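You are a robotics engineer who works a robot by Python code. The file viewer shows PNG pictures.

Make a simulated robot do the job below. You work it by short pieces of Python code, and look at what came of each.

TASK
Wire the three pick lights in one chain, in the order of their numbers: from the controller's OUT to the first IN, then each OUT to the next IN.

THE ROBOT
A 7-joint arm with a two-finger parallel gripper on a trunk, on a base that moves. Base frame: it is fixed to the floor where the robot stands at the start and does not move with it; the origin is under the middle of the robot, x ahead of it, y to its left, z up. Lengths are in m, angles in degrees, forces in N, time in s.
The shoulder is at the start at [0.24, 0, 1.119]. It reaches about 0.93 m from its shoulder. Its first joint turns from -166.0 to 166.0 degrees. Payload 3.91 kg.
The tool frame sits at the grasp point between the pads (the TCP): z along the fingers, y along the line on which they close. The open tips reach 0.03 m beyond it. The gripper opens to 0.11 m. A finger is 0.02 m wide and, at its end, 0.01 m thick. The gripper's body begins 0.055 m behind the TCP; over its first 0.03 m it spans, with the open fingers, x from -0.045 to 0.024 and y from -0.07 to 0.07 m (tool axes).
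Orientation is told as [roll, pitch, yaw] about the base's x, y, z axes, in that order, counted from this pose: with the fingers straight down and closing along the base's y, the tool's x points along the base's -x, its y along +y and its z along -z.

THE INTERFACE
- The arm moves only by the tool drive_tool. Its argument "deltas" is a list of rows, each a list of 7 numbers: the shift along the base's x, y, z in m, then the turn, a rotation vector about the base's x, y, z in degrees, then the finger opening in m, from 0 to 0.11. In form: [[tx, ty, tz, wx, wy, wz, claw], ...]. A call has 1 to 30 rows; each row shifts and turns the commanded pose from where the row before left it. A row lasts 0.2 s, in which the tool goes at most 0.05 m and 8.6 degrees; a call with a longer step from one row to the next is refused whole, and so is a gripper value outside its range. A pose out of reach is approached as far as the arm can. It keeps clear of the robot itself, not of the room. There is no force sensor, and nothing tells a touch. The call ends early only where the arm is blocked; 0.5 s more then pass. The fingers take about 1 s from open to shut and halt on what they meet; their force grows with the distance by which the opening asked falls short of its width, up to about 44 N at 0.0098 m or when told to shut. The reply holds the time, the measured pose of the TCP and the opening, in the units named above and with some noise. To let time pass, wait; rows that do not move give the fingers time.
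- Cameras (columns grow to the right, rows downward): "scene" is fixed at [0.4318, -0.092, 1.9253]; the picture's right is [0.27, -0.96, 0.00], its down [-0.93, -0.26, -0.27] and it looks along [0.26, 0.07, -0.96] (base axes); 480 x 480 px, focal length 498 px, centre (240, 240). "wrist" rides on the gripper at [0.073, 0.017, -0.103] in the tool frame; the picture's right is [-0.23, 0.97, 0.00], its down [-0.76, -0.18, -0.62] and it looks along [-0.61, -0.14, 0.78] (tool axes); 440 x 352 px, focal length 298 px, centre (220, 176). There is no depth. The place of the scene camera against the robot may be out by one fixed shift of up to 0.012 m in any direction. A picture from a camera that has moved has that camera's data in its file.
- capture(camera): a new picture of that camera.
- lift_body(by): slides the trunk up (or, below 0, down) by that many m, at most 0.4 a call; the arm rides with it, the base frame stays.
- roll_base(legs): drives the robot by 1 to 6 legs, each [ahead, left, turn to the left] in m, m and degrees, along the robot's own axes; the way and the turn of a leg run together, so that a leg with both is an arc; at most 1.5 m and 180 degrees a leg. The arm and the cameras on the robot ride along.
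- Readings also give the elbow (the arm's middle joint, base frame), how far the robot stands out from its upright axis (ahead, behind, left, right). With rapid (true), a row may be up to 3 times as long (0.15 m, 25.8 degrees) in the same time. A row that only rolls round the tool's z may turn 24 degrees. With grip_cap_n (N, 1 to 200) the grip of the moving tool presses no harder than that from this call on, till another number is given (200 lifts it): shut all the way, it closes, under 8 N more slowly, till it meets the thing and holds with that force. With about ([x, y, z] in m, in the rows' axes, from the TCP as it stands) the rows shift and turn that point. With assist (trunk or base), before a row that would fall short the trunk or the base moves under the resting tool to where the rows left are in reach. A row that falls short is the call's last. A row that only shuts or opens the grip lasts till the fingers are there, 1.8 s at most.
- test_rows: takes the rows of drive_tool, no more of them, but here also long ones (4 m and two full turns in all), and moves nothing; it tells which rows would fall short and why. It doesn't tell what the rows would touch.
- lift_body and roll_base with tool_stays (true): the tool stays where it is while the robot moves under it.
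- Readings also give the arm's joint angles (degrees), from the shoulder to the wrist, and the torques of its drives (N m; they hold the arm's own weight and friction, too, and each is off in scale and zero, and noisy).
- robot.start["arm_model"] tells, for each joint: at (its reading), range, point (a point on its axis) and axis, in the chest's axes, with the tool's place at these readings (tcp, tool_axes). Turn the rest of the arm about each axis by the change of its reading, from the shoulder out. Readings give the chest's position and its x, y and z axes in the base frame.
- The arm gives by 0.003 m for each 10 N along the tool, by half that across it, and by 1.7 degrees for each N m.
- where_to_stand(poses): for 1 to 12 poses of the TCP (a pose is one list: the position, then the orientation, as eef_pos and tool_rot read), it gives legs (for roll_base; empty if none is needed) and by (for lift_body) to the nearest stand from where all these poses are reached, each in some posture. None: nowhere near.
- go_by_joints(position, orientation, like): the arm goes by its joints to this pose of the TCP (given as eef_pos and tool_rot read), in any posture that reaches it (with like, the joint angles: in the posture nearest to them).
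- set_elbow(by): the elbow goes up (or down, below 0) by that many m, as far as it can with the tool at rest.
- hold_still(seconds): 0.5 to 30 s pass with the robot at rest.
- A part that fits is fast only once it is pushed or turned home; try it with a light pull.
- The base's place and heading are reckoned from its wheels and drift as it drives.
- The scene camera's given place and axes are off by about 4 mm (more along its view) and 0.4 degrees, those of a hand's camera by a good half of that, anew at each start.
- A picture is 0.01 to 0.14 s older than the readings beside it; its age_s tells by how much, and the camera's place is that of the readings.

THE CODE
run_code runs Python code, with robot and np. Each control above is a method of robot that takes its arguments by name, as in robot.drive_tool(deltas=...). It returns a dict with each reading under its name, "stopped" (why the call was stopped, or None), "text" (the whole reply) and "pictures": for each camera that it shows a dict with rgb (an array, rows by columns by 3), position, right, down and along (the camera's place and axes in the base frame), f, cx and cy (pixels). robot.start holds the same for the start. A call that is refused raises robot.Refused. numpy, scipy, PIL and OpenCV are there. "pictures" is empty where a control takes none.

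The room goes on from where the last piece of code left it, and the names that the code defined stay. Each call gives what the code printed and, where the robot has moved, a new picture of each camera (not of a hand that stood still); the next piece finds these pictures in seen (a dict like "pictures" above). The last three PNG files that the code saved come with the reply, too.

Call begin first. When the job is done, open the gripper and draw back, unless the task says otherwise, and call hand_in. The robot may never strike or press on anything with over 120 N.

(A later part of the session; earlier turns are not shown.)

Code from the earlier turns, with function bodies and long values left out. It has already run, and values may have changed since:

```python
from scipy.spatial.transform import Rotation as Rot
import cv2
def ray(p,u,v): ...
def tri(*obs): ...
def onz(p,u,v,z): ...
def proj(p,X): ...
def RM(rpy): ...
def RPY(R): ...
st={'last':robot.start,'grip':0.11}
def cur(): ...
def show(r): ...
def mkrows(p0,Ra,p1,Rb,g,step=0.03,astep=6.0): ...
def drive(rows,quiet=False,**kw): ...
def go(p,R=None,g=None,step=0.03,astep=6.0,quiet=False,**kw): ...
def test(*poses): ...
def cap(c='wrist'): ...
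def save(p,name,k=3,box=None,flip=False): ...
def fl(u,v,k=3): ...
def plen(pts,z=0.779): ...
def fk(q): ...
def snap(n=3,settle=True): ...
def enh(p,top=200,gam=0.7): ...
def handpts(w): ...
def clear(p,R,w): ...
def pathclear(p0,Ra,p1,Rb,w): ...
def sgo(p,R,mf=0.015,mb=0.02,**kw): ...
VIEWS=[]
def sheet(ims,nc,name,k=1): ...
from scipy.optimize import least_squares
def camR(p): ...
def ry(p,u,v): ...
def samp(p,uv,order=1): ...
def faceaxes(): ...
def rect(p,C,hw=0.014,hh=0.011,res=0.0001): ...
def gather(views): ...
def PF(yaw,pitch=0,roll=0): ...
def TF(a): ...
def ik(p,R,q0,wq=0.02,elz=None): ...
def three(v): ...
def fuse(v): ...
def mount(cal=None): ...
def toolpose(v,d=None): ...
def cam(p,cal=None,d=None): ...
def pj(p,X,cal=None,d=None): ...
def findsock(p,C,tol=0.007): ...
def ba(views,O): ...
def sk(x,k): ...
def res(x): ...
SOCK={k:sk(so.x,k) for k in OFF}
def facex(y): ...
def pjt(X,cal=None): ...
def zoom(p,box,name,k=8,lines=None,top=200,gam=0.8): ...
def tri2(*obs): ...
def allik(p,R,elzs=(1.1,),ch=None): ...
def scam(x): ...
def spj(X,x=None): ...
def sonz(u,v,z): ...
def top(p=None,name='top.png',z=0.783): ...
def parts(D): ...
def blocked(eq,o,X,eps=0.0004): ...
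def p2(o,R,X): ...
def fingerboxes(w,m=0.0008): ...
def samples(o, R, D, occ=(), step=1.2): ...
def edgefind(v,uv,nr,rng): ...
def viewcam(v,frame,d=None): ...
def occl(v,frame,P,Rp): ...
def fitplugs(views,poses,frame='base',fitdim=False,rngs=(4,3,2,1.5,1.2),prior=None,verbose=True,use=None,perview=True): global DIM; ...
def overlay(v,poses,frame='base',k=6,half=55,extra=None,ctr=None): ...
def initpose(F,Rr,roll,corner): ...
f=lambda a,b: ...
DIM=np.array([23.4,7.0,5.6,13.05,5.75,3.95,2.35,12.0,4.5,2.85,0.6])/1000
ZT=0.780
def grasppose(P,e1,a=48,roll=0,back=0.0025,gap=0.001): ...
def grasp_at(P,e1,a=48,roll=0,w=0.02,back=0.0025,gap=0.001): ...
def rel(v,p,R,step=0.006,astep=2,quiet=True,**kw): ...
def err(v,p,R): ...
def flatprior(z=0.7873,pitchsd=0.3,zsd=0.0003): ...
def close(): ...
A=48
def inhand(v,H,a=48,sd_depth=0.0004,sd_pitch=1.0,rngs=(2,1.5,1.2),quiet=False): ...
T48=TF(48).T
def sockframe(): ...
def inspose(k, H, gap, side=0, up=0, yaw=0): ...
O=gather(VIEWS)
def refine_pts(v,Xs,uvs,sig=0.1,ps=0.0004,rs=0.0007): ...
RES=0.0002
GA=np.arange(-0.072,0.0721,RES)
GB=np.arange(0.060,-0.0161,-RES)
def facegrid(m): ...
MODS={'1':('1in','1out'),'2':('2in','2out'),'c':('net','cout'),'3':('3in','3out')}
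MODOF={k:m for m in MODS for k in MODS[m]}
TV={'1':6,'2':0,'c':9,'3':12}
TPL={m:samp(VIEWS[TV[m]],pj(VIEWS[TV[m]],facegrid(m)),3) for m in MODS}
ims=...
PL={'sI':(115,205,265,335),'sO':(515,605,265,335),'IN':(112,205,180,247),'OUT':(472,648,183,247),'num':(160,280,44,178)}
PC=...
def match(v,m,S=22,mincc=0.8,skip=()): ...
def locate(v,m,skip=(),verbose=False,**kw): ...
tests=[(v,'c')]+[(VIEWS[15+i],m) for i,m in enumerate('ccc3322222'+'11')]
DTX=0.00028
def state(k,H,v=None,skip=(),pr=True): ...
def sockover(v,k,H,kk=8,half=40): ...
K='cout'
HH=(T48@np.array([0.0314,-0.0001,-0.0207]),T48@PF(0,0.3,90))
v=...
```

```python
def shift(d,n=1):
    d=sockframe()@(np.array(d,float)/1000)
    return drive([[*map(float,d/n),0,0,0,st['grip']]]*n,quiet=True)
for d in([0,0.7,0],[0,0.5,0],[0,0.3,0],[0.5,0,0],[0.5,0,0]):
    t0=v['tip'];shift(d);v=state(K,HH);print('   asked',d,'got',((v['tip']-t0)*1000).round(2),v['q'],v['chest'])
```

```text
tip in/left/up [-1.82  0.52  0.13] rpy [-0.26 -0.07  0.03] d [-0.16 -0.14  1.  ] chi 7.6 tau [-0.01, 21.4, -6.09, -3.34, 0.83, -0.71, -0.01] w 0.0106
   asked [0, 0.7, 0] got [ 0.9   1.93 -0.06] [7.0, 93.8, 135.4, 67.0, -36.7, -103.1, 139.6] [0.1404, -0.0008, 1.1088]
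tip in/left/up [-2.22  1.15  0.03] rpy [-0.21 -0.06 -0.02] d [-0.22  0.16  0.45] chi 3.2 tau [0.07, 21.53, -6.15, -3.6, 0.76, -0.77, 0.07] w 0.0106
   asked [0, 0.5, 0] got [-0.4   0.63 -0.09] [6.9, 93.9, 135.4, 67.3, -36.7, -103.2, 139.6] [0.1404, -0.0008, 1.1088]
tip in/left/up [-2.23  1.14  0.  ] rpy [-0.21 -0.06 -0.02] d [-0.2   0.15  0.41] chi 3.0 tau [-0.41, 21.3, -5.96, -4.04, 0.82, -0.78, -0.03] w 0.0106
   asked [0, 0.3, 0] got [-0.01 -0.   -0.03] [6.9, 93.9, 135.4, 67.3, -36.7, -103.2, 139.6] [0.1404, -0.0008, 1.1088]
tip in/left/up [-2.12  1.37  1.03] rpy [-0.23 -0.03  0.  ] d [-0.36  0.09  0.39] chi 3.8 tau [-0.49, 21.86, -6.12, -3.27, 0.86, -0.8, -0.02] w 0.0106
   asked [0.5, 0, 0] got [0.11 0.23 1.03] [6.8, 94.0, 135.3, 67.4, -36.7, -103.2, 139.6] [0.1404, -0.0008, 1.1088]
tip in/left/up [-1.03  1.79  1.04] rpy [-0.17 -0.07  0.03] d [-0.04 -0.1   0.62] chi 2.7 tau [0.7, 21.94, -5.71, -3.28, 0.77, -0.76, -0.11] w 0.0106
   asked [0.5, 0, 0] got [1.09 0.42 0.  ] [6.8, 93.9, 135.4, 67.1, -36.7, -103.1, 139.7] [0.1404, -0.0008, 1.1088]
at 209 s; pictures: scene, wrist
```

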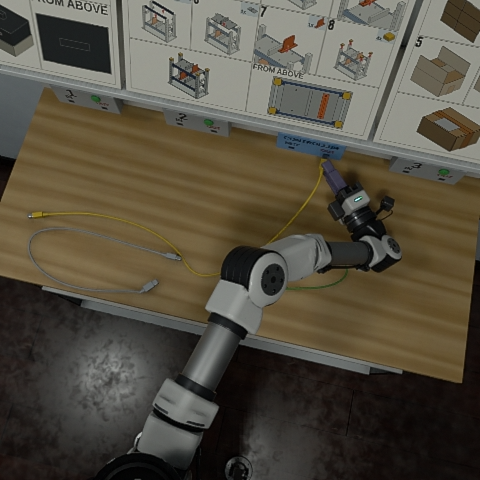

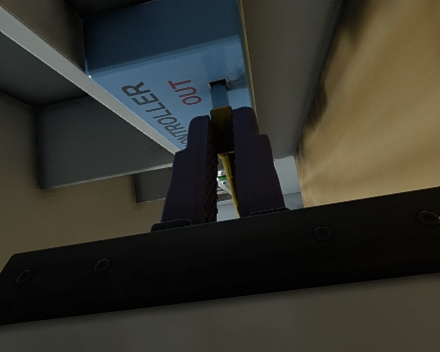

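```python
CM=np.array([-1.27,1.2,0.4])
def aim(c,n=1,look=True):
    global CM,v
    c=np.array(c,float);shift(c-CM,n);CM=c
    if look:
        print('aim',c,end=' ');v=state(K,HH)
aim([-1.0,0,0])
aim([0.3,0,0],2)
aim([1.8,0,0],2)
sheet([sockover(v,K,HH),zoom(v,(180,60,260,140),None,8,top=140)],2,'a.png')
```

```text
aim [-1.  0.  0.] tip in/left/up [-1.73 -0.81  0.88] rpy [-0.21 -0.06 -0.02] d [-0.22 -0.04  1.1 ] chi 8.5 tau [0.05, 22.05, -5.57, -3.42, 0.8, -0.78, 0.01] w 0.0106
aim [0.3 0.  0. ] tip in/left/up [-0.55 -0.2   0.9 ] rpy [-0.19 -0.08 -0.01] d [-0.32 -0.    0.47] chi 2.1 tau [0.47, 21.95, -5.91, -3.38, 0.77, -0.82, -0.06] w 0.0106
aim [1.8 0.  0. ] tip in/left/up [ 0.38 -0.08  0.83] rpy [-0.19 -0.05  0.01] d [ 0.21 -0.13  0.27] chi 0.9 tau [0.16, 21.46, -5.63, -3.74, 0.8, -0.76, 0.04] w 0.0106
at 212 s; pictures: scene, wrist, a.png
```

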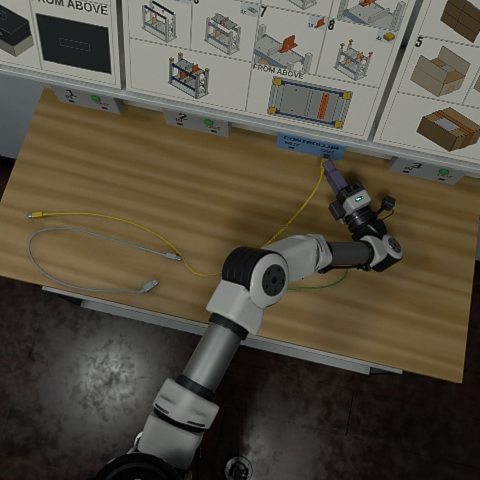

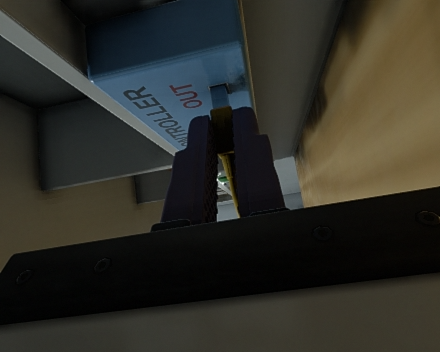

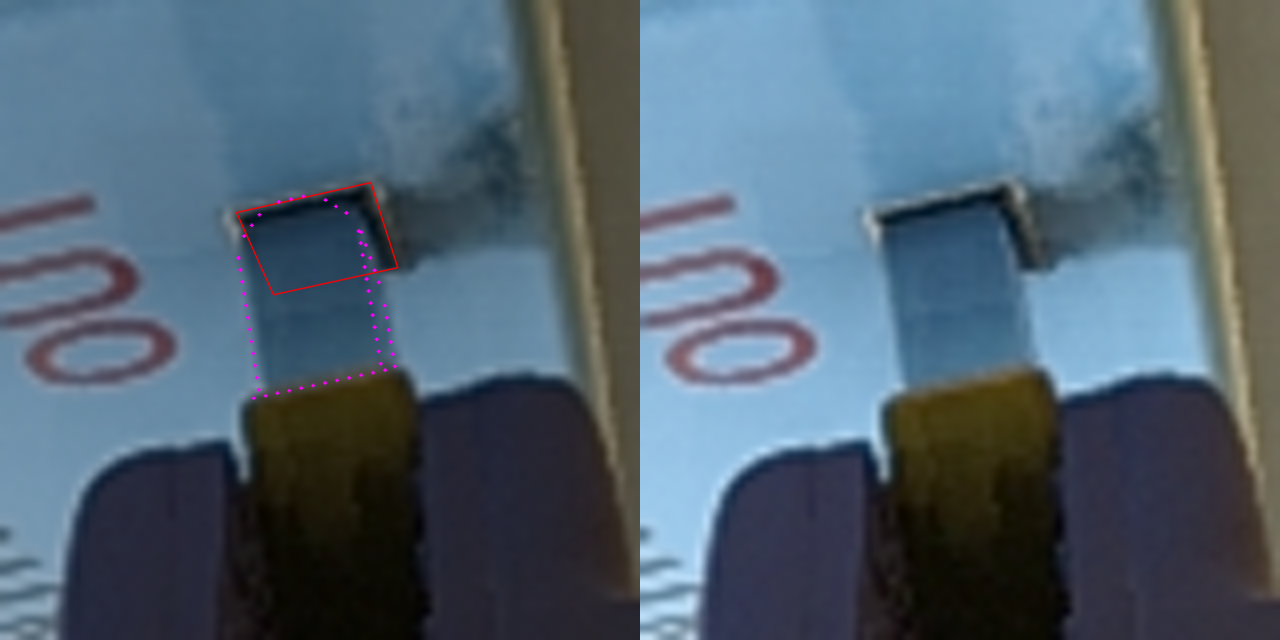

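```python
im0=zoom(v,(200,70,245,115),None,14,top=140)
aim([3.6,-0.2,-0.5],3)
sheet([im0,zoom(v,(200,70,245,115),None,14,top=140)],2,'a.png')
```

```text
aim [ 3.6 -0.2 -0.5] tip in/left/up [ 2.58 -0.46  0.23] rpy [-0.06 -0.32  0.  ] d [-0.6  -0.05  1.01] chi 8.8 tau [-1.08, 20.86, -5.04, -4.08, 0.47, -0.21, -0.03] w 0.0106
at 213 s; pictures: scene, wrist, a.png
```

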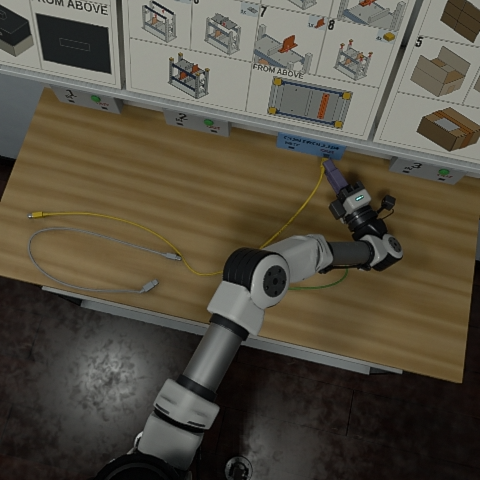

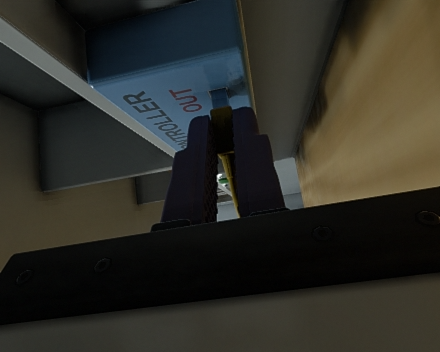

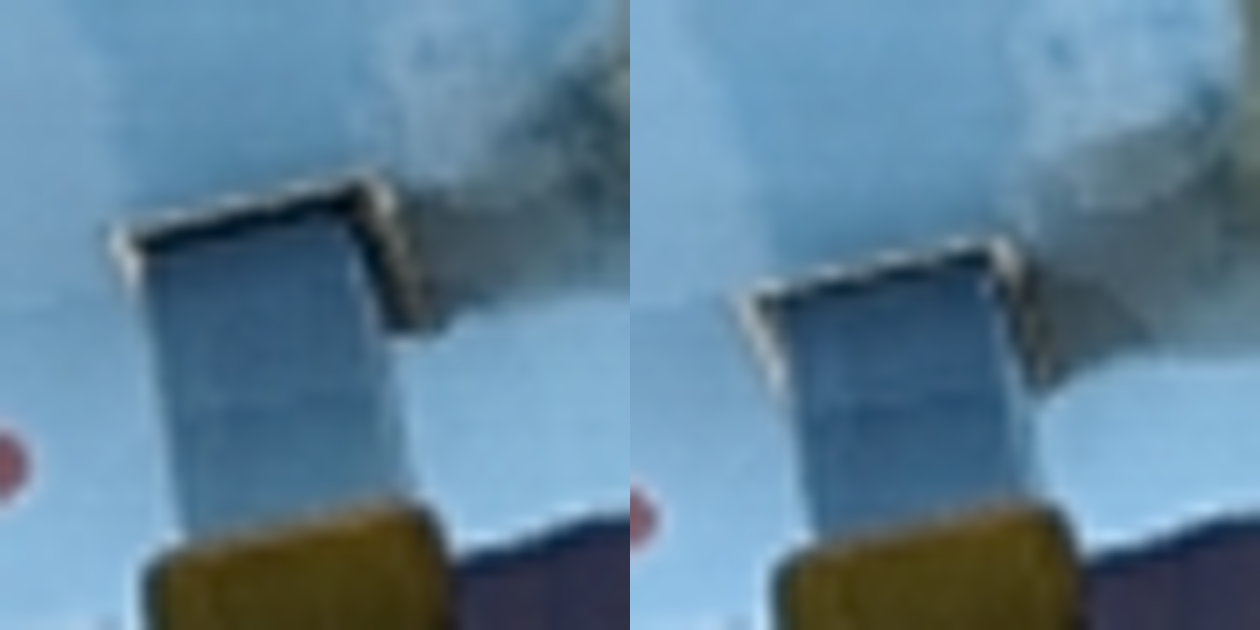

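```python
TS=np.array([0.45,0.4,0.3,0.3,0.05,0.05,0.06])
def force(tau,q,tau0,H=None):
    H=H or HH
    p,R,pts,axs=fk(q);X=p+R@(H[0]+H[1][:,0]*0.008)
    J=np.cross(axs,X-pts);Aw=-J/TS[:,None];b=(np.array(tau)-tau0)/TS
    F=np.linalg.lstsq(Aw,b,rcond=None)[0];Fm=sockframe().T
    return Fm@F,np.sqrt(np.diag(Fm@np.linalg.inv(Aw.T@Aw)@Fm.T))
TAU0=np.array([0.1,21.7,-5.85,-3.45,0.8,-0.77,-0.01])
def aim(c,n=1,look=True):
    global CM,v
    c=np.array(c,float);shift(c-CM,n);CM=c
    if look:
        print('aim',c,end=' ');v=state(K,HH,skip=('sI','sO') if c[0]>-5 else ());print('      F on plug',force(v['tau'],v['q'],TAU0)[0].round(1))
print(force(v['tau'],v['q'],TAU0))
ims=[]
for c in([5.5,-0.6,-0.3],[7.5,-0.8,-0.3]):
    aim(c,2);ims.append(zoom(v,(200,70,245,115),None,14,top=140))
sheet(ims,2,'a.png')
```

```text
(array([-3.2957, -1.4996,  2.3888]), array([0.4839, 0.3696, 0.1898]))
aim [ 5.5 -0.6 -0.3] tip in/left/up [ 3.65 -0.71  0.18] rpy [-0.03 -0.28  0.18] d [-0.33  0.12  0.15] chi 1.0 tau [-0.94, 21.14, -5.33, -4.4, 0.74, 0.12, 0.01] w 0.0106
      F on plug [-5.1 -0.7  2.4]
aim [ 7.5 -0.8 -0.3] tip in/left/up [ 5.51 -1.49 -0.07] rpy [ 0.01 -0.26  0.13] d [-0.51  0.11  0.25] chi 2.2 tau [0.24, 20.95, -5.21, -3.51, 0.7, 0.18, 0.08] w 0.0106
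      F on plug [-3.8  0.5  2.7]
at 216 s; pictures: scene, wrist, a.png
```

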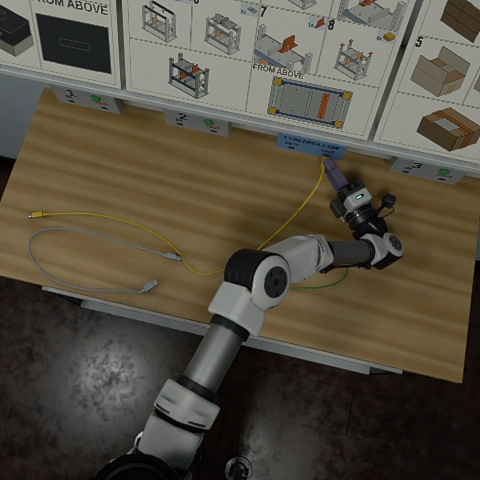

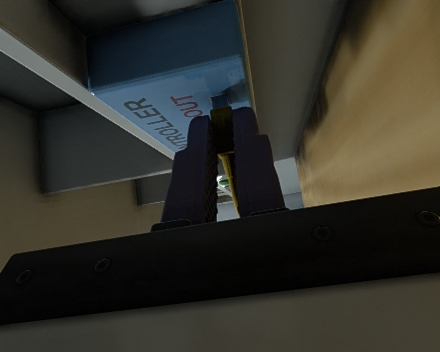

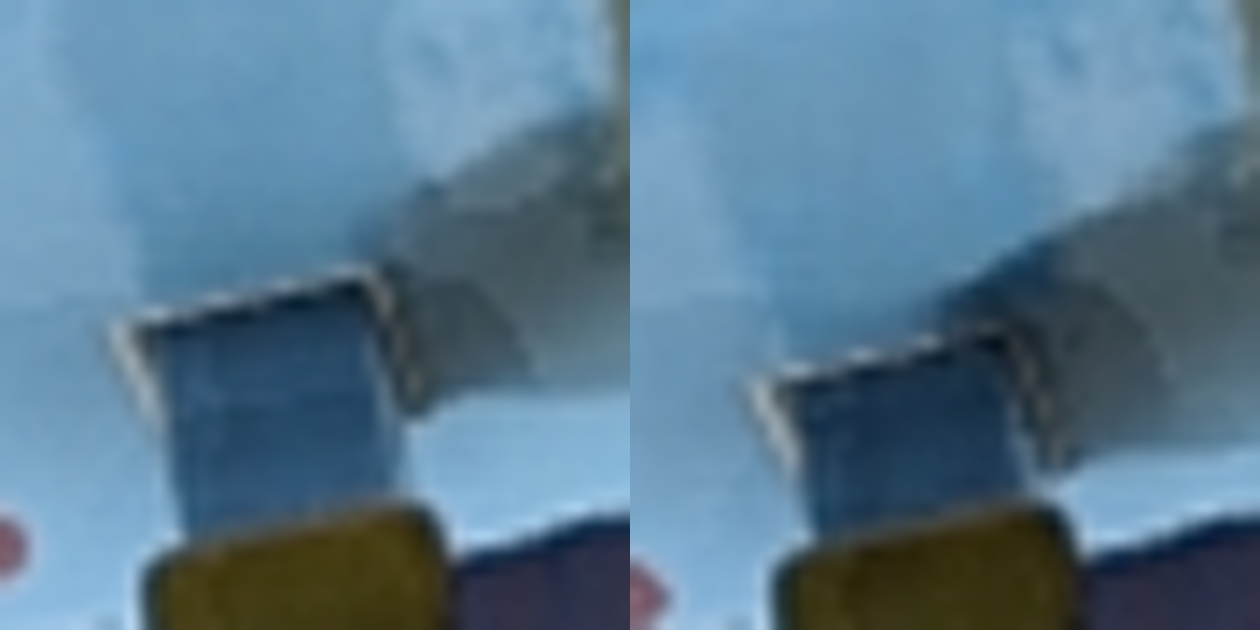

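```python
ims=[]
for c in([9.5,-0.7,0.2],[11.5,-0.7,0.3],[13.0,-0.7,0.3],[14.5,-0.7,0.3]):
    aim(c,2);ims.append(zoom(v,(195,75,245,125),None,10,top=120))
    if force(v['tau'],v['q'],TAU0)[0][0]<-18: break
sheet(ims,2,'a.png')
```

```text
aim [ 9.5 -0.7  0.2] tip in/left/up [ 6.06 -1.14  0.07] rpy [-0.07 -0.09  0.15] d [-0.47  0.13  0.18] chi 1.7 tau [-1.31, 22.58, -5.07, -3.86, 1.03, 0.06, 0.09] w 0.0106
      F on plug [-5.6 -0.4  1.3]
aim [11.5 -0.7  0.3] tip in/left/up [ 7.74 -0.67  0.25] rpy [-0.11 -0.13  0.3 ] d [-0.11 -0.15  0.53] chi 2.1 tau [-2.12, 22.08, -5.21, -4.53, 1.13, 0.36, -0.04] w 0.0106
      F on plug [-7.9 -0.8  1.8]
aim [13.  -0.7  0.3] tip in/left/up [ 8.18 -0.6   0.29] rpy [-0.09 -0.11  0.56] d [-0.27  0.05  0.16] chi 0.7 tau [-1.34, 22.94, -5.32, -5.17, 1.57, 0.89, 0.02] w 0.0106
      F on plug [-10.7   0.5   1.7]
aim [14.5 -0.7  0.3] tip in/left/up [ 9.95 -0.9   0.23] rpy [-0.07 -0.14  0.45] d [-0.35  0.05  0.23] chi 1.2 tau [-1.76, 22.38, -4.86, -5.29, 1.38, 0.64, -0.04] w 0.0106
      F on plug [-10.   -0.6   1.7]
at 220 s; pictures: scene, wrist, a.png
```

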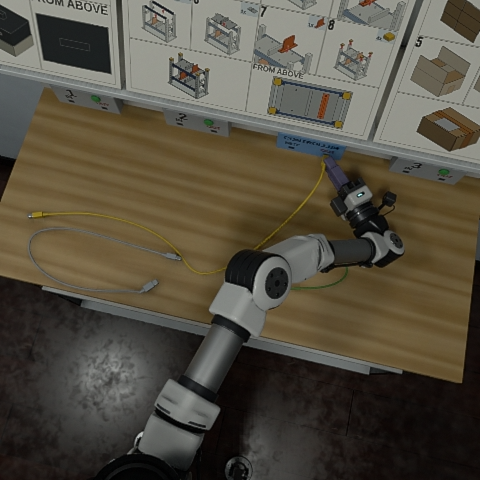

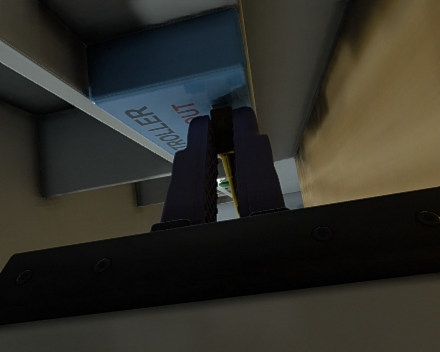

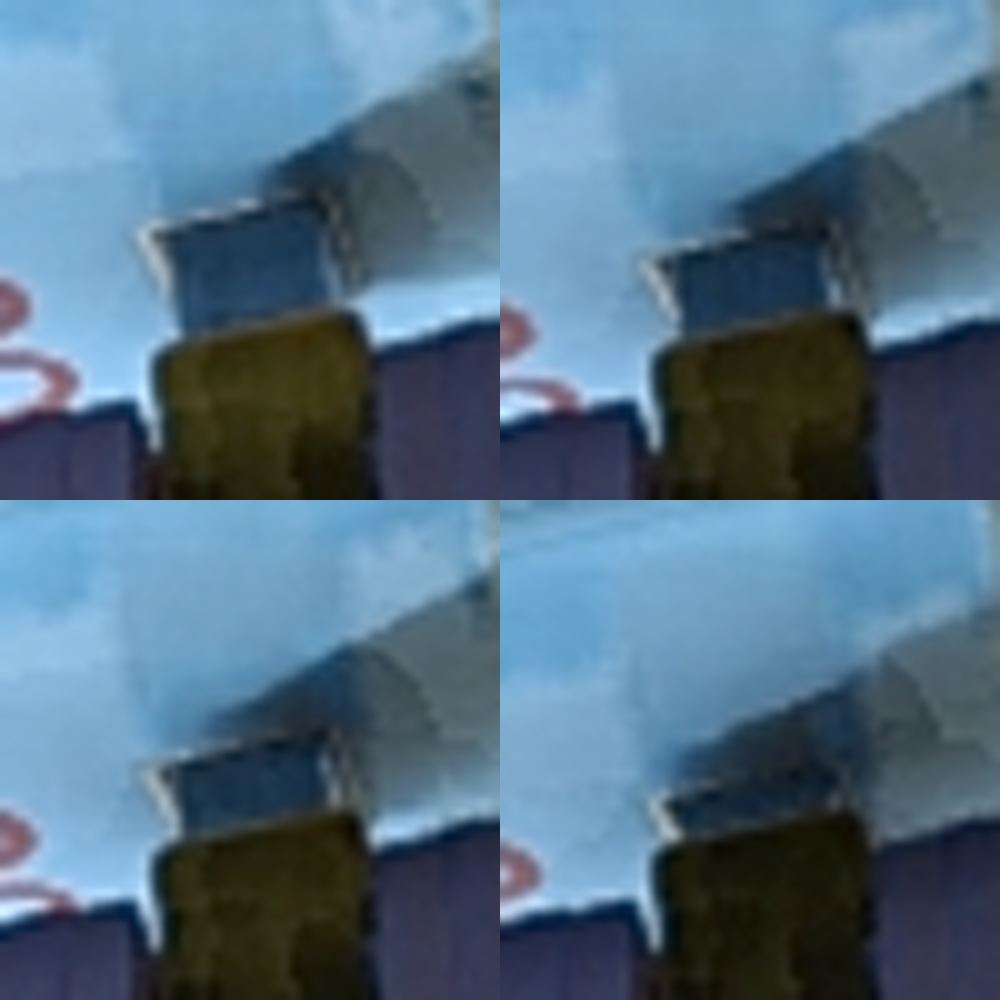

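```python
ims=[]
for c in([16,-0.7,0.4],[17.5,-0.7,0.4],[19.0,-0.7,0.4],[20.5,-0.7,0.4]):
    aim(c,2);ims.append(zoom(v,(195,75,245,125),None,10,top=100))
    if force(v['tau'],v['q'],TAU0)[0][0]<-22: break
sheet(ims,2,'a.png')
```

```text
aim [16.  -0.7  0.4] tip in/left/up [11.94 -0.98  0.27] rpy [-0.09 -0.13  0.49] d [-0.01  0.01 -0.02] chi 0.0 tau [-0.95, 22.66, -5.37, -4.71, 1.4, 0.71, 0.08] w 0.0106
      F on plug [-9.1  0.6  1.6]
aim [17.5 -0.7  0.4] tip in/left/up [12.55 -0.97  0.28] rpy [-0.15 -0.14  0.58] d [-0.64  0.18  0.13] chi 3.0 tau [-1.14, 23.68, -5.57, -5.22, 1.77, 1.09, 0.02] w 0.0106
      F on plug [-11.8   1.1   1.2]
aim [19.  -0.7  0.4] tip in/left/up [12.46 -1.24  0.17] rpy [-0.14 -0.12  0.63] d [-0.86  0.22  0.24] chi 5.5 tau [-0.99, 23.8, -5.45, -5.97, 1.92, 1.41, 0.04] w 0.0106
      F on plug [-13.9   1.2   1.5]
aim [20.5 -0.7  0.4] tip in/left/up [12.49 -1.12  0.19] rpy [-0.03 -0.11  0.79] d [-0.78  0.24  0.08] chi 4.4 tau [-1.51, 24.46, -5.32, -6.16, 2.25, 1.95, -0.02] w 0.0106
      F on plug [-17.3   1.7   1.7]
at 225 s; pictures: scene, wrist, a.png
```

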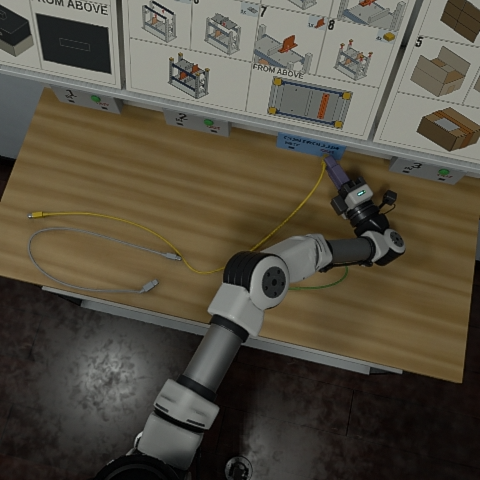

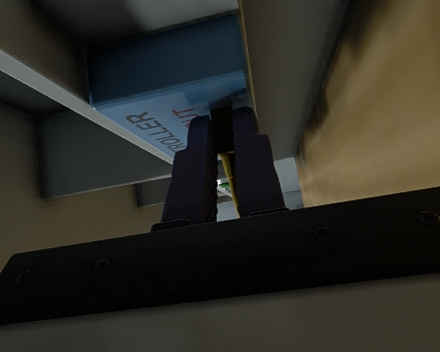

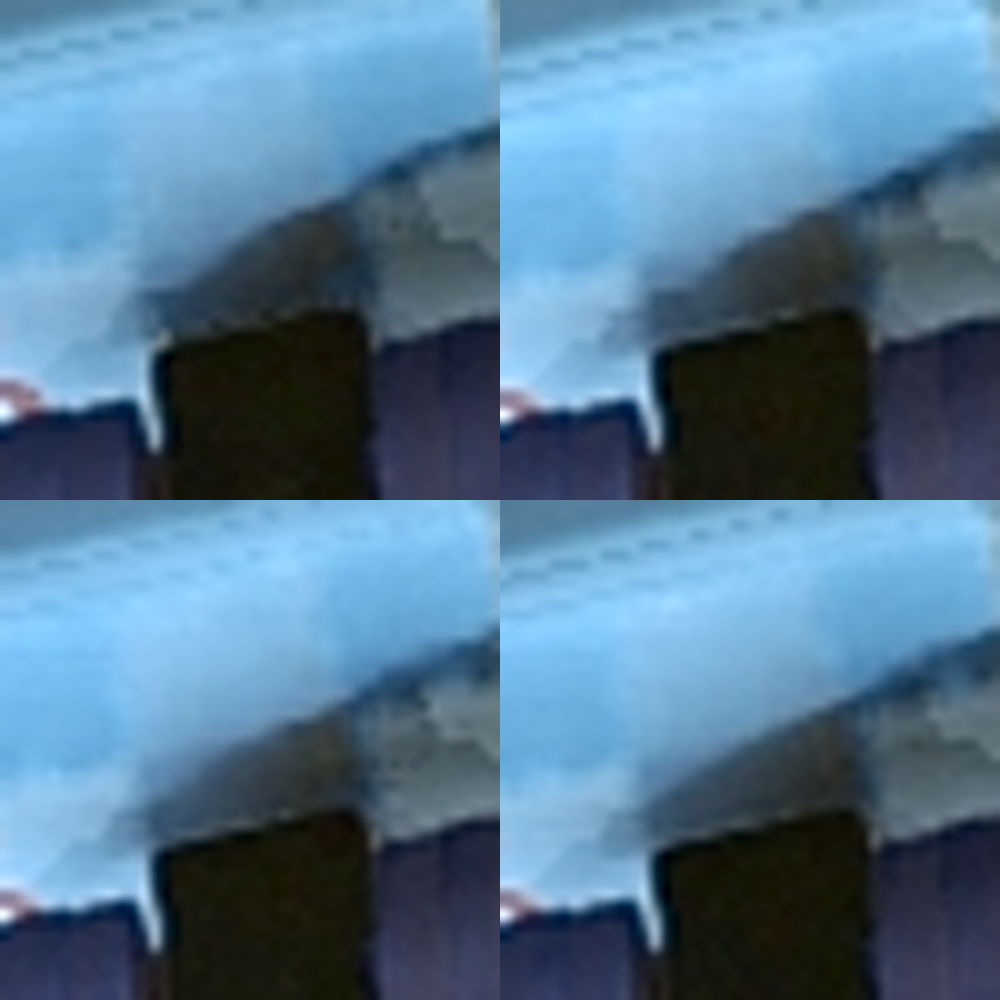

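```python
aim([22.5,-0.7,0.4],2)
aim([14,-0.9,0.3],4)
aim([12,-0.9,0.3],2)
aim([10.8,-0.9,0.3],2)
aim([15.5,-0.9,0.3],3)
aim([13.5,-0.9,0.3],2)
```

```text
aim [22.5 -0.7  0.4] tip in/left/up [12.49 -1.17  0.13] rpy [-0.03 -0.08  1.19] d [-0.91  0.06  0.69] chi 8.5 tau [-1.68, 25.82, -5.75, -6.67, 3.03, 2.92, 0.05] w 0.0106
      F on plug [-22.9   3.4   1.5]
aim [14.  -0.9  0.3] tip in/left/up [12.39 -1.42  0.12] rpy [-0.13 -0.09  0.12] d [-0.42  0.09  0.18] chi 1.4 tau [-0.66, 21.57, -5.46, -3.59, 0.85, -0.21, 0.04] w 0.0106
      F on plug [-3.2 -0.1  1.2]
aim [12.  -0.9  0.3] tip in/left/up [12.44 -1.24  0.2 ] rpy [-0.15 -0.08 -0.15] d [-0.45  0.05  0.32] chi 2.0 tau [0.53, 21.01, -5.43, -2.85, 0.6, -0.93, -0.04] w 0.0106
      F on plug [1.7 0.1 0.3]
aim [10.8 -0.9  0.3] tip in/left/up [12.36 -1.28  0.18] rpy [-0.19 -0.08 -0.42] d [-0.01 -0.05  0.14] chi 0.1 tau [-0.33, 20.54, -5.73, -2.35, 0.06, -1.64, 0.03] w 0.0106
      F on plug [ 5.5 -1.6  0.3]
aim [15.5 -0.9  0.3] tip in/left/up [12.46 -1.11  0.24] rpy [-0.16 -0.07  0.32] d [-0.04  0.06 -0.12] chi 0.1 tau [0.19, 23.29, -5.86, -4.2, 1.66, 0.23, 0.02] w 0.0106
      F on plug [-6.2  1.8 -0.4]
aim [13.5 -0.9  0.3] tip in/left/up [12.55 -0.86  0.33] rpy [-0.24  0.07  0.19] d [ 0.06 -0.1   0.22] chi 0.4 tau [-0.48, 23.52, -5.96, -3.8, 1.32, -0.55, 0.1] w 0.0106
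      F on plug [-2.7  0.4 -1.2]
at 232 s; pictures: scene, wrist
```

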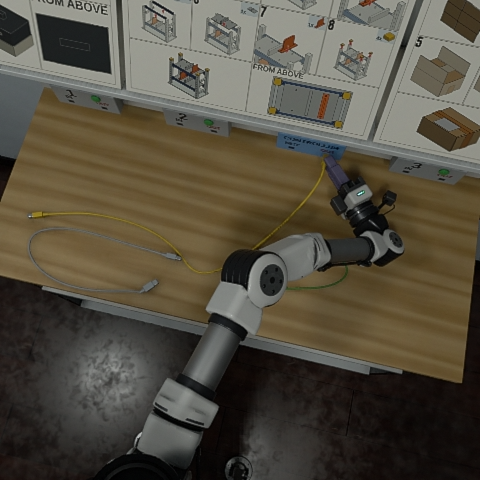

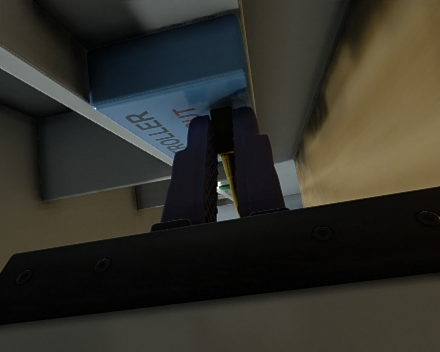

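```python
def release(w=0.02,d=0.05):
    st['grip']=w;drive([[0,0,0,0,0,0,w]],quiet=True)
    a=snap(1);p0,Ra=cur();dv=-Ra[:,2]*0.008
    drive([[*map(float,dv),0,0,0,w]]*int(d/0.008));b=snap()
    return a,b
a,b=release()
sheet([zoom(x,(140,20,300,180),None,5,top=140) for x in(a,b)],2,'a.png')
p0,Ra=cur()
sgo([0.83,-0.22,0.96],PF(10,0,60)@TF(48),quiet=True)
sgo([0.76,0.0,0.98],PF(40,0,20)@TF(48),quiet=True)
sgo([0.72,0.30,0.95],PF(90)@TF(48))
top()
```

```text
t 234.7 pos [0.8821, -0.2054, 0.8945] rot [-89.7, 0.1, 134.0] w 0.0204 stop None
   q [9.0, 90.8, 130.3, 65.9, -33.4, -107.5, 142.0] tau [-0.09, 21.08, -6.62, -3.25, 0.79, -0.71, 0.1] elbow [0.5925, -0.0841, 1.097] chest [0.1394, 0.0006, 1.113]
t 242.0 pos [0.7195, 0.3035, 0.95] rot [-0.4, 48.0, -90.0] w 0.0204 stop None
   q [-65.5, 106.0, 108.2, 102.7, -63.4, -98.1, 52.9] tau [0.46, 17.07, -8.82, -1.83, 0.73, -0.53, 0.0] elbow [0.4163, 0.304, 1.2082] chest [0.1383, 0.0006, 1.1185]
at 242 s; pictures: scene, wrist, a.png, top.png
```

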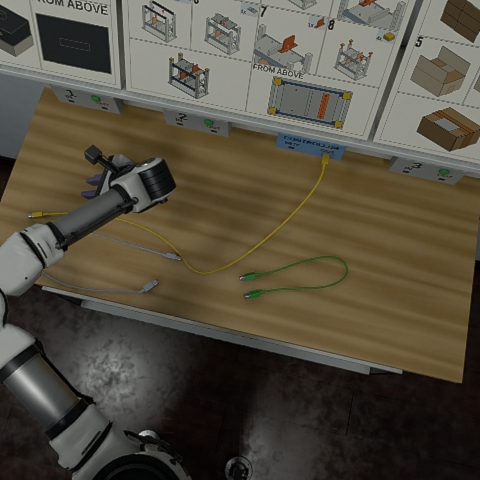

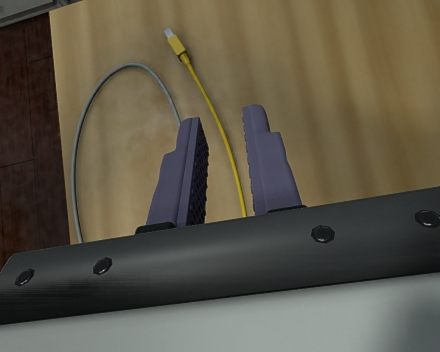

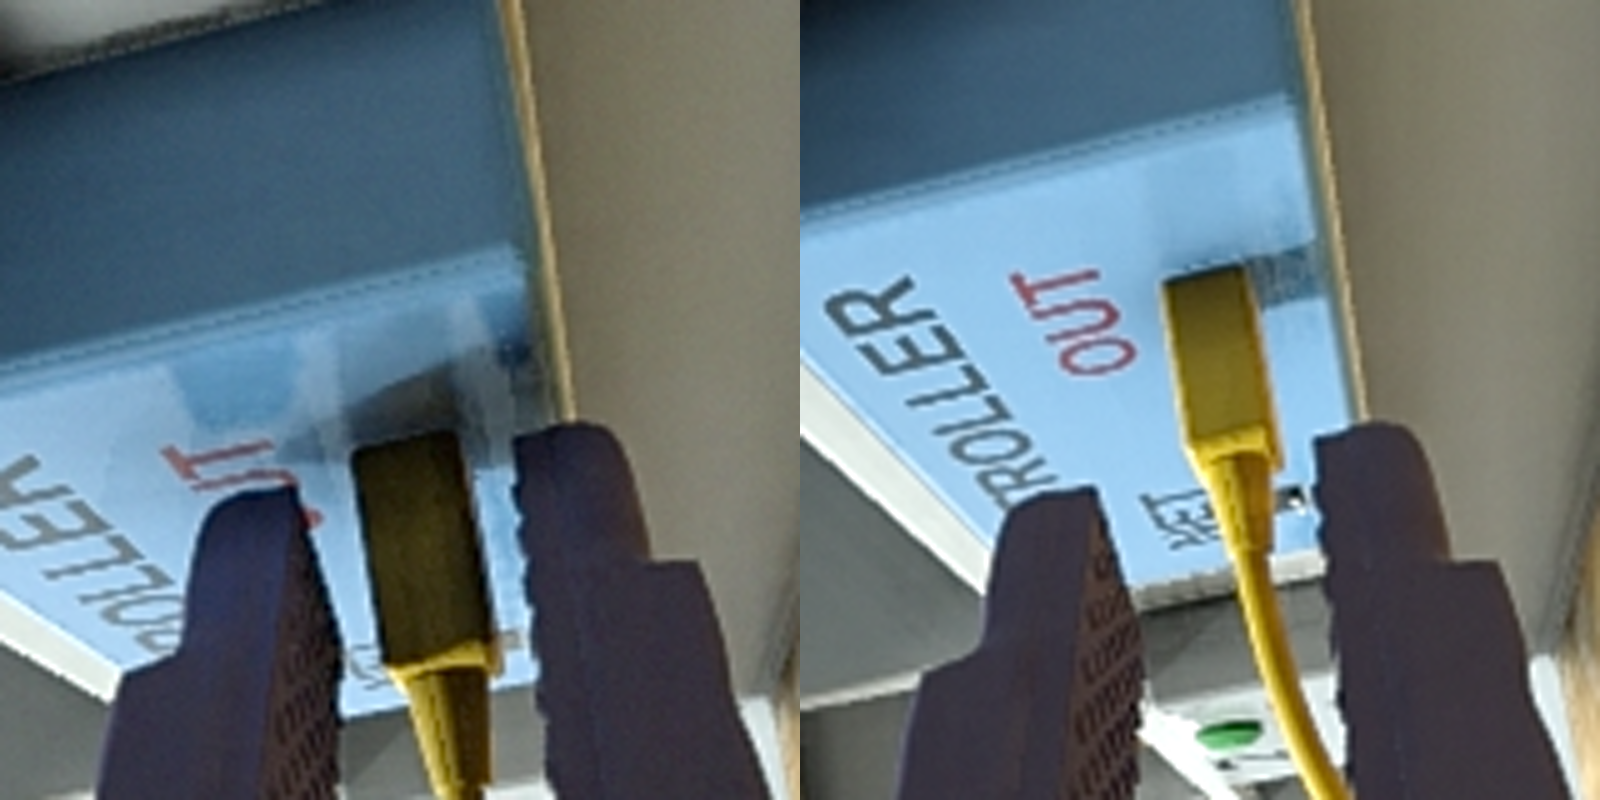

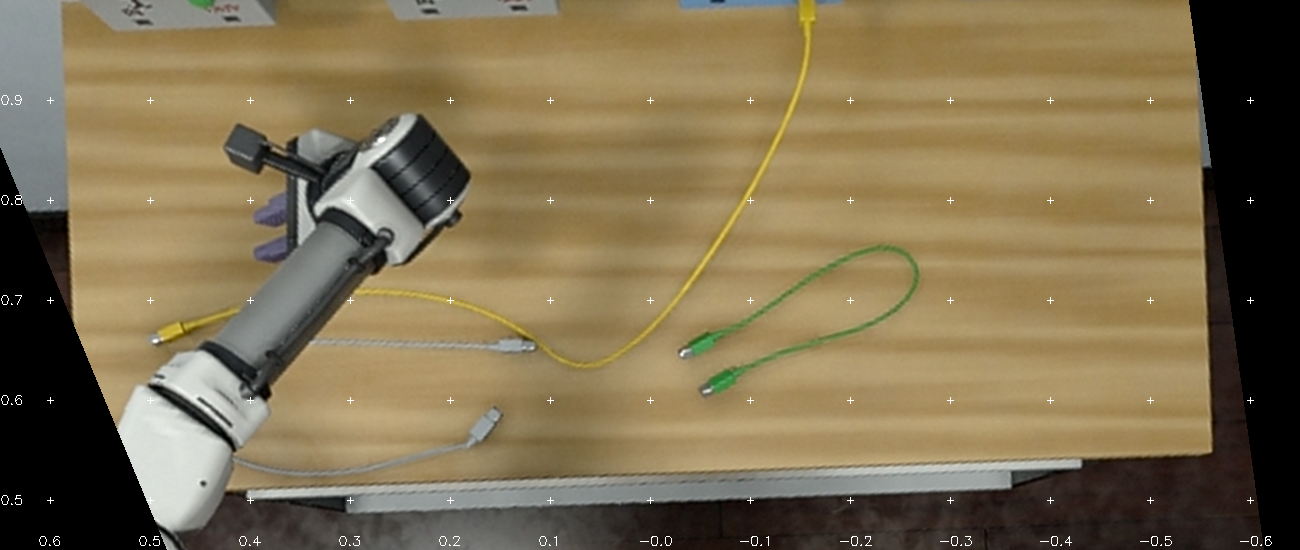

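```python
def lookat(P,yaw,variants=((0,48,0.03),(-45,20,0.035),(0,10,0.03)),g=0.04):
    vs=[];st['grip']=g
    for dy,a,h in variants:
        G=PF(yaw+dy);R=G@TF(a);p=np.array([P[0],P[1],ZT+0.03+h])+G[:,0]*(-0.012-0.035*np.sin(np.radians(a)))
        try: sgo(p,R,quiet=True);vs.append(snap());print(st['last']['joint angles'],st['last']['elbow'])
        except Exception as e: print('skip',dy,a,e)
    return vs
P0=np.array([0.665,0.488,0.7873])
V2=lookat(P0,107,((0,10,0.035),(-50,20,0.035),(0,48,0.03)))
sheet([overlay(x,[(P0,PF(107,0,90))],k=5) for x in V2],3,'a.png')
```

```text
[-80.1, 87.6, 100.0, 71.5, -80.7, -81.3, 80.0] [0.3379, 0.3456, 1.1099]
[-91.6, 90.0, 103.3, 89.6, -72.5, -66.2, 119.3] [0.2649, 0.3628, 1.1212]
[-72.3, 88.7, 110.3, 82.9, -49.6, -95.1, 56.6] [0.3814, 0.337, 1.1031]
at 250 s; pictures: scene, wrist, a.png
```

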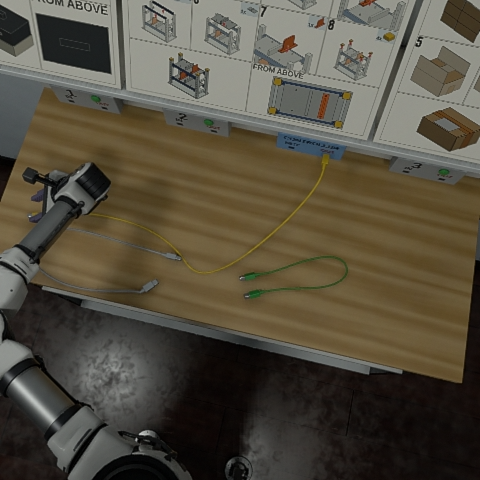

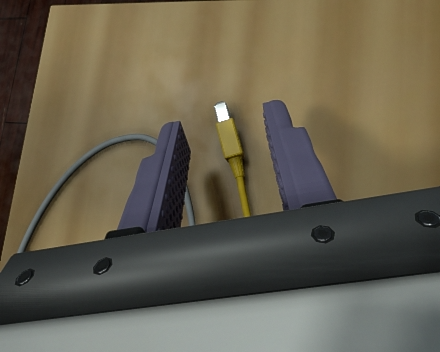

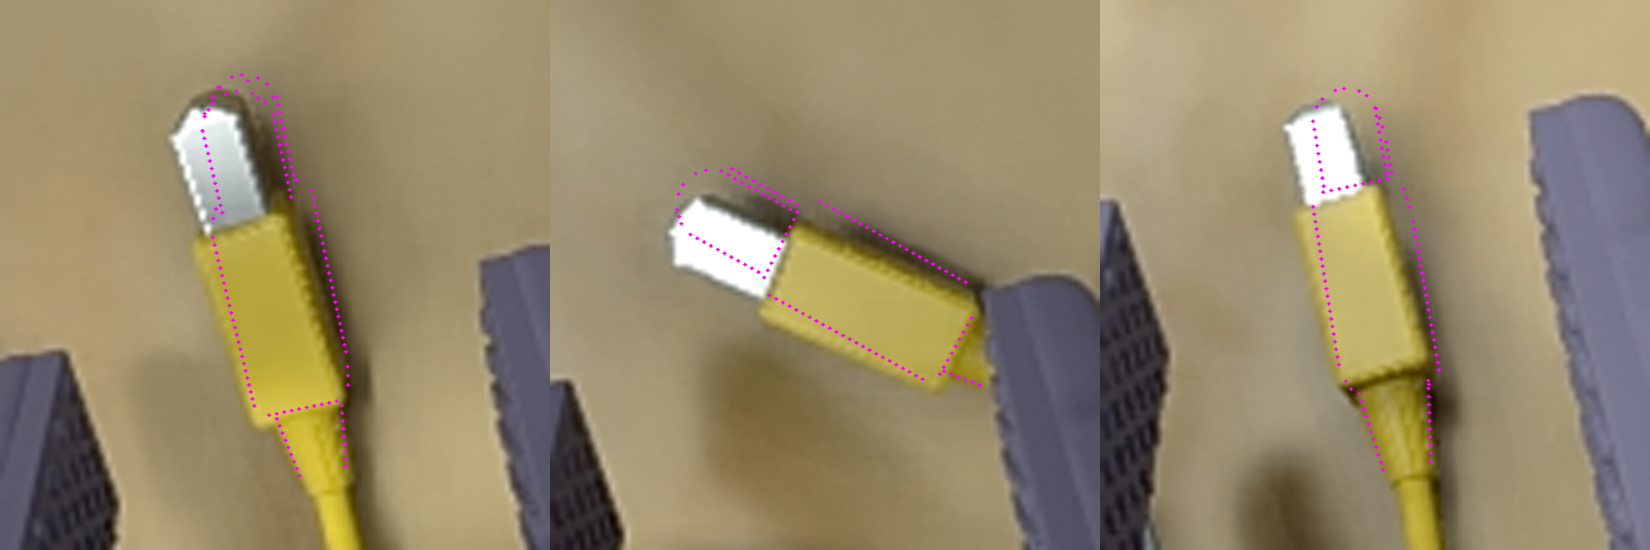

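```python
pp=fitplugs(V2,[(P0+[-0.002,-0.002,0],PF(110,0,90))],rngs=(5,4,3,2,1.5,1.2))
pp=fitplugs(V2,pp,rngs=(1.5,1.2),prior=flatprior())
def descend(vs,pp,prior,a=48,roll=0,w=0.028,gap=0.001):
    st['grip']=w
    P,Rp=pp[0];gpos,gR,G=grasp_at(P,Rp[:,0],a,roll,w,gap=gap)
    sgo(gpos+G[:,2]*0.016,gR,mf=0.005,step=0.012,quiet=True);v=snap();vs.append(v)
    pp=fitplugs(vs,pp,prior=prior,rngs=(3,2,1.5,1.2),verbose=False)
    P,Rp=pp[0];gpos,gR,G=grasp_at(P,Rp[:,0],a,roll,w,gap=gap)
    rel(v,gpos+[0,0,0.0005],gR);v=snap();vs.append(v)
    pp=fitplugs(vs,pp,prior=prior,rngs=(3,2,1.5,1.2));err(v,gpos,gR)
    tp,tR=toolpose(v);e=tp-gpos
    if np.abs(e).max()>0.0011:
        drive([[*map(float,-e*0.7),0,0,0,w]],quiet=True);v=snap();vs.append(v)
        pp=fitplugs(vs,pp,prior=prior,rngs=(3,2,1.5,1.2));err(v,gpos,gR)
    tp,tR=toolpose(v);H=(tR.T@(pp[0][0]-tp),tR.T@pp[0][1]);T=TF(a).T
    print('H grasp axes',(T.T@H[0]*1000).round(2),Rot.from_matrix(T.T@H[1]).as_euler('xyz',degrees=True).round(1),v['tau'],v['q'])
    return pp,H
pp,H0=descend(V2,pp,flatprior())
sheet([overlay(x,pp,k=5) for x in V2],3,'a.png')
```

```text
P [662.6477 485.6764 785.5554] rpy [ 90.3   8.3 113.3] sd [0.26 0.27 0.77] [1.25 0.62 0.23]
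cost 39.2 n 43.0
P [662.7912 486.4351 787.1734] rpy [ 90.5   0.  111.7] sd [0.24 0.24 0.28] [0.34 0.5  0.18]
cost 44.7 n 46.3
P [661.7133 485.9629 787.1043] rpy [ 96.  -0. 113.] sd [0.19 0.2  0.27] [0.33 0.44 0.15]
cost 61.1 n 83.1
err mm [-0.05  0.15  0.41] deg [-0.26 -0.05 -0.32]
H grasp axes [ 31.47   0.2  -21.67] [96.  -0.3 -0.1] [-0.3, 19.88, -8.9, -0.45, 0.62, -0.45, -0.04] [-69.5, 84.7, 110.5, 75.4, -49.8, -95.9, 54.3]
at 253 s; pictures: scene, wrist, a.png
```

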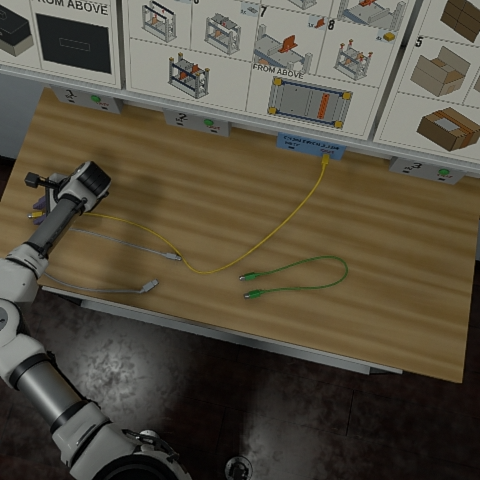

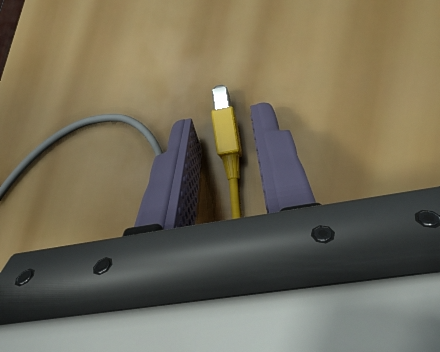

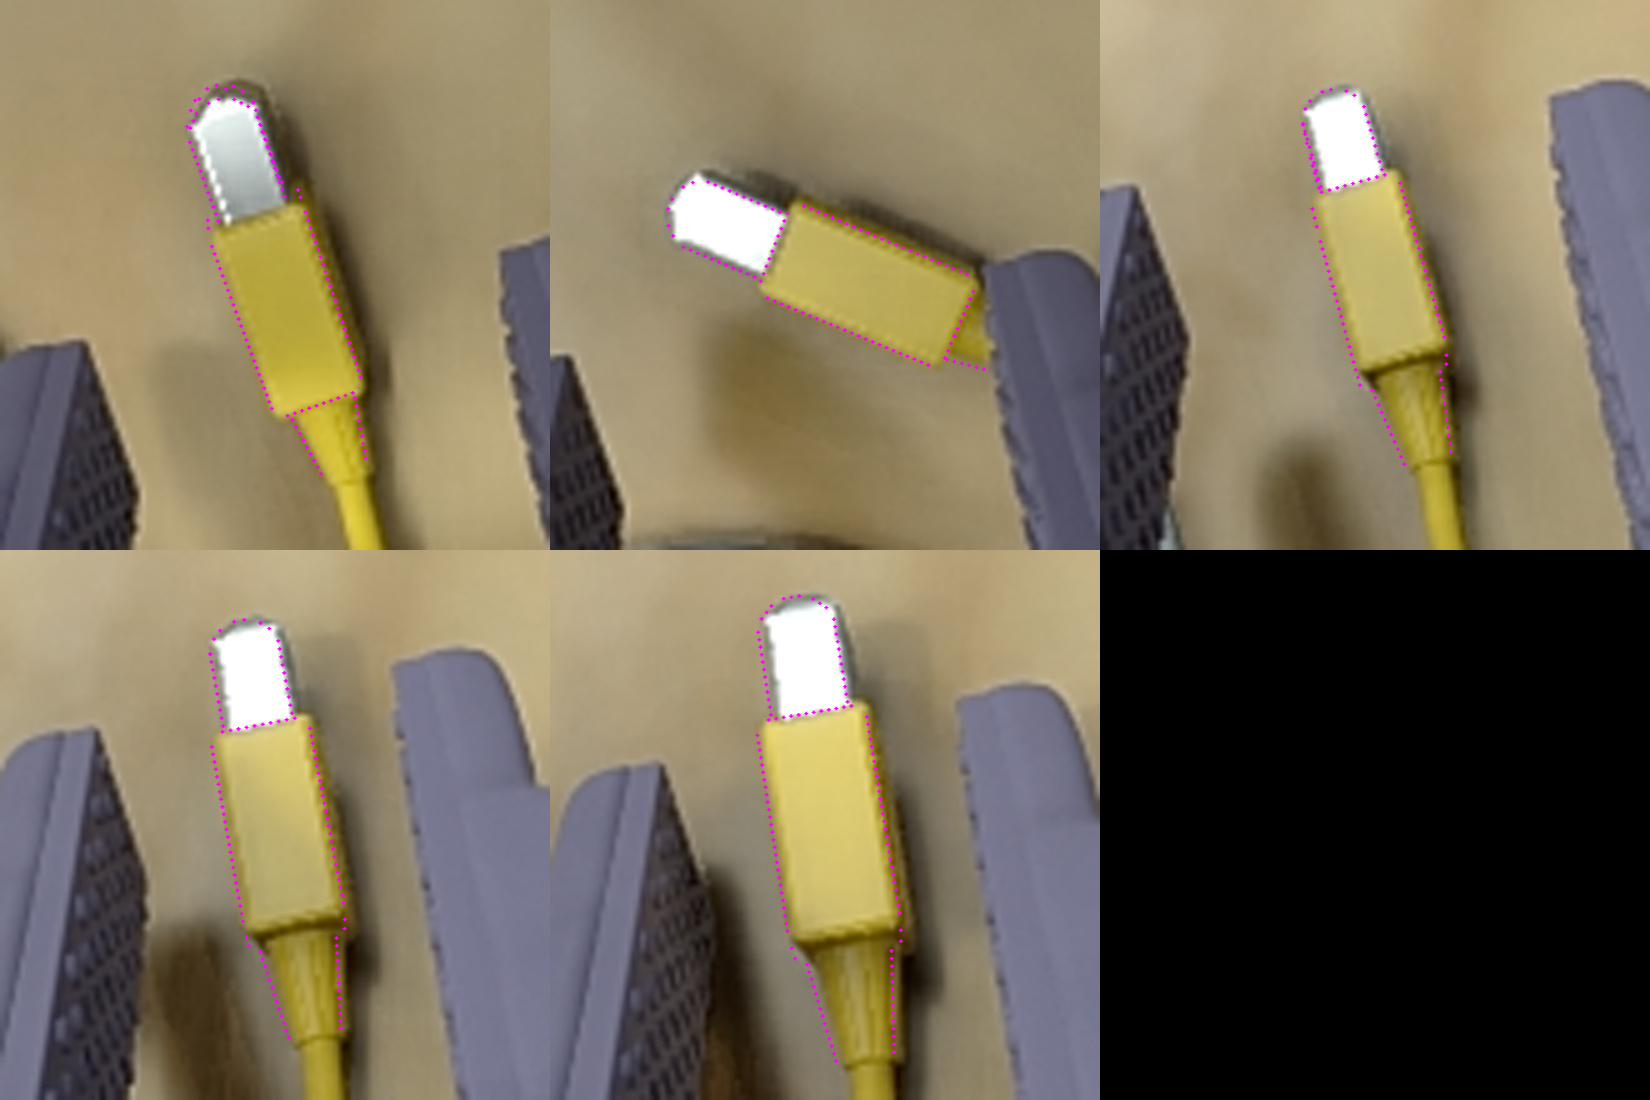

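```python
close();drive([[0,0,0.01,0,0,0,0.0]]*3);v6=snap()
g=T48.T@H0[0]
HH=(T48@np.array([g[0]+0.0003,-0.0001,g[2]-0.0008]),T48@PF(0,0.3,90))
h=inhand(v6,HH)
K='1in'
W=[([0.72,0.44,0.89],PF(80,0,10)@TF(A)),([0.80,0.42,0.90],PF(40,0,45)@TF(A)),inspose(K,HH,0.025)]
test(*W,inspose(K,HH,-0.02))
for p,R in W: sgo(p,R,step=0.02,astep=4)
v=state(K,HH);h=inhand(v,HH);save(enh(v,140),'a.png',3);top()
```

```text
t 255.9 pos [0.6751, 0.4573, 0.8082] rot [-0.1, 47.7, -66.3] w 0.0105 stop None
   q [-69.3, 84.6, 110.4, 75.0, -50.0, -96.1, 54.1] tau [-0.29, 19.69, -8.42, -0.3, 0.69, -0.53, -0.02] elbow [0.3966, 0.3218, 1.0788] chest [0.1401, -0.0002, 1.1237]
t 257.0 pos [0.6741, 0.457, 0.841] rot [0.0, 47.7, -66.3] w 0.0105 stop None
   q [-70.3, 86.9, 108.4, 77.3, -51.1, -98.4, 55.2] tau [-0.16, 20.52, -8.8, -0.12, 0.62, -0.56, 0.08] elbow [0.3912, 0.3245, 1.0906] chest [0.1402, -0.0002, 1.1237]
in hand (grasp axes) P [ 31.67  -0.25 -22.59] tip [ 44.72  -0.29 -22.7 ] rpy [89.95  0.5  -0.19]
every row is in reach
t 259.8 pos [0.719, 0.439, 0.8887] rot [-14.9, 46.9, -111.3] w 0.0105 stop None
   q [-72.9, 95.7, 110.4, 89.1, -49.1, -85.7, 80.2] tau [0.36, 18.54, -8.8, -1.24, 0.79, -0.42, 0.07] elbow [0.3785, 0.3366, 1.1416] chest [0.1396, -0.0006, 1.1209]
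t 263.3 pos [0.8, 0.4203, 0.8989] rot [-56.0, 31.8, -178.3] w 0.0105 stop None
   q [-61.7, 101.2, 123.3, 85.3, -40.0, -74.0, 115.7] tau [-0.17, 20.39, -8.63, -2.67, 0.83, -0.5, 0.01] elbow [0.4381, 0.2996, 1.1737] chest [0.1404, 0.0002, 1.1237]
t 266.8 pos [0.8565, 0.4267, 0.8944] rot [-90.2, -0.4, 133.8] w 0.0105 stop None
   q [-64.5, 94.7, 129.4, 82.8, 10.7, -64.4, 136.9] tau [0.16, 19.96, -8.17, -2.49, 0.68, -0.87, -0.05] elbow [0.418, 0.3139, 1.1099] chest [0.1398, -0.0009, 1.1034]
tip in/left/up [-25.38   0.89   0.56] rpy [0.34 0.   0.03] d [-0.19 -0.02 -0.05] chi 1.5 tau [-0.28, 20.28, -8.25, -1.98, 0.71, -0.85, 0.06] w 0.0105
in hand (grasp axes) P [ 31.36  -0.15 -22.51] tip [ 44.41  -0.11 -22.49] rpy [89.95 -0.09  0.19]
at 267 s; pictures: scene, wrist, a.png, top.png
```

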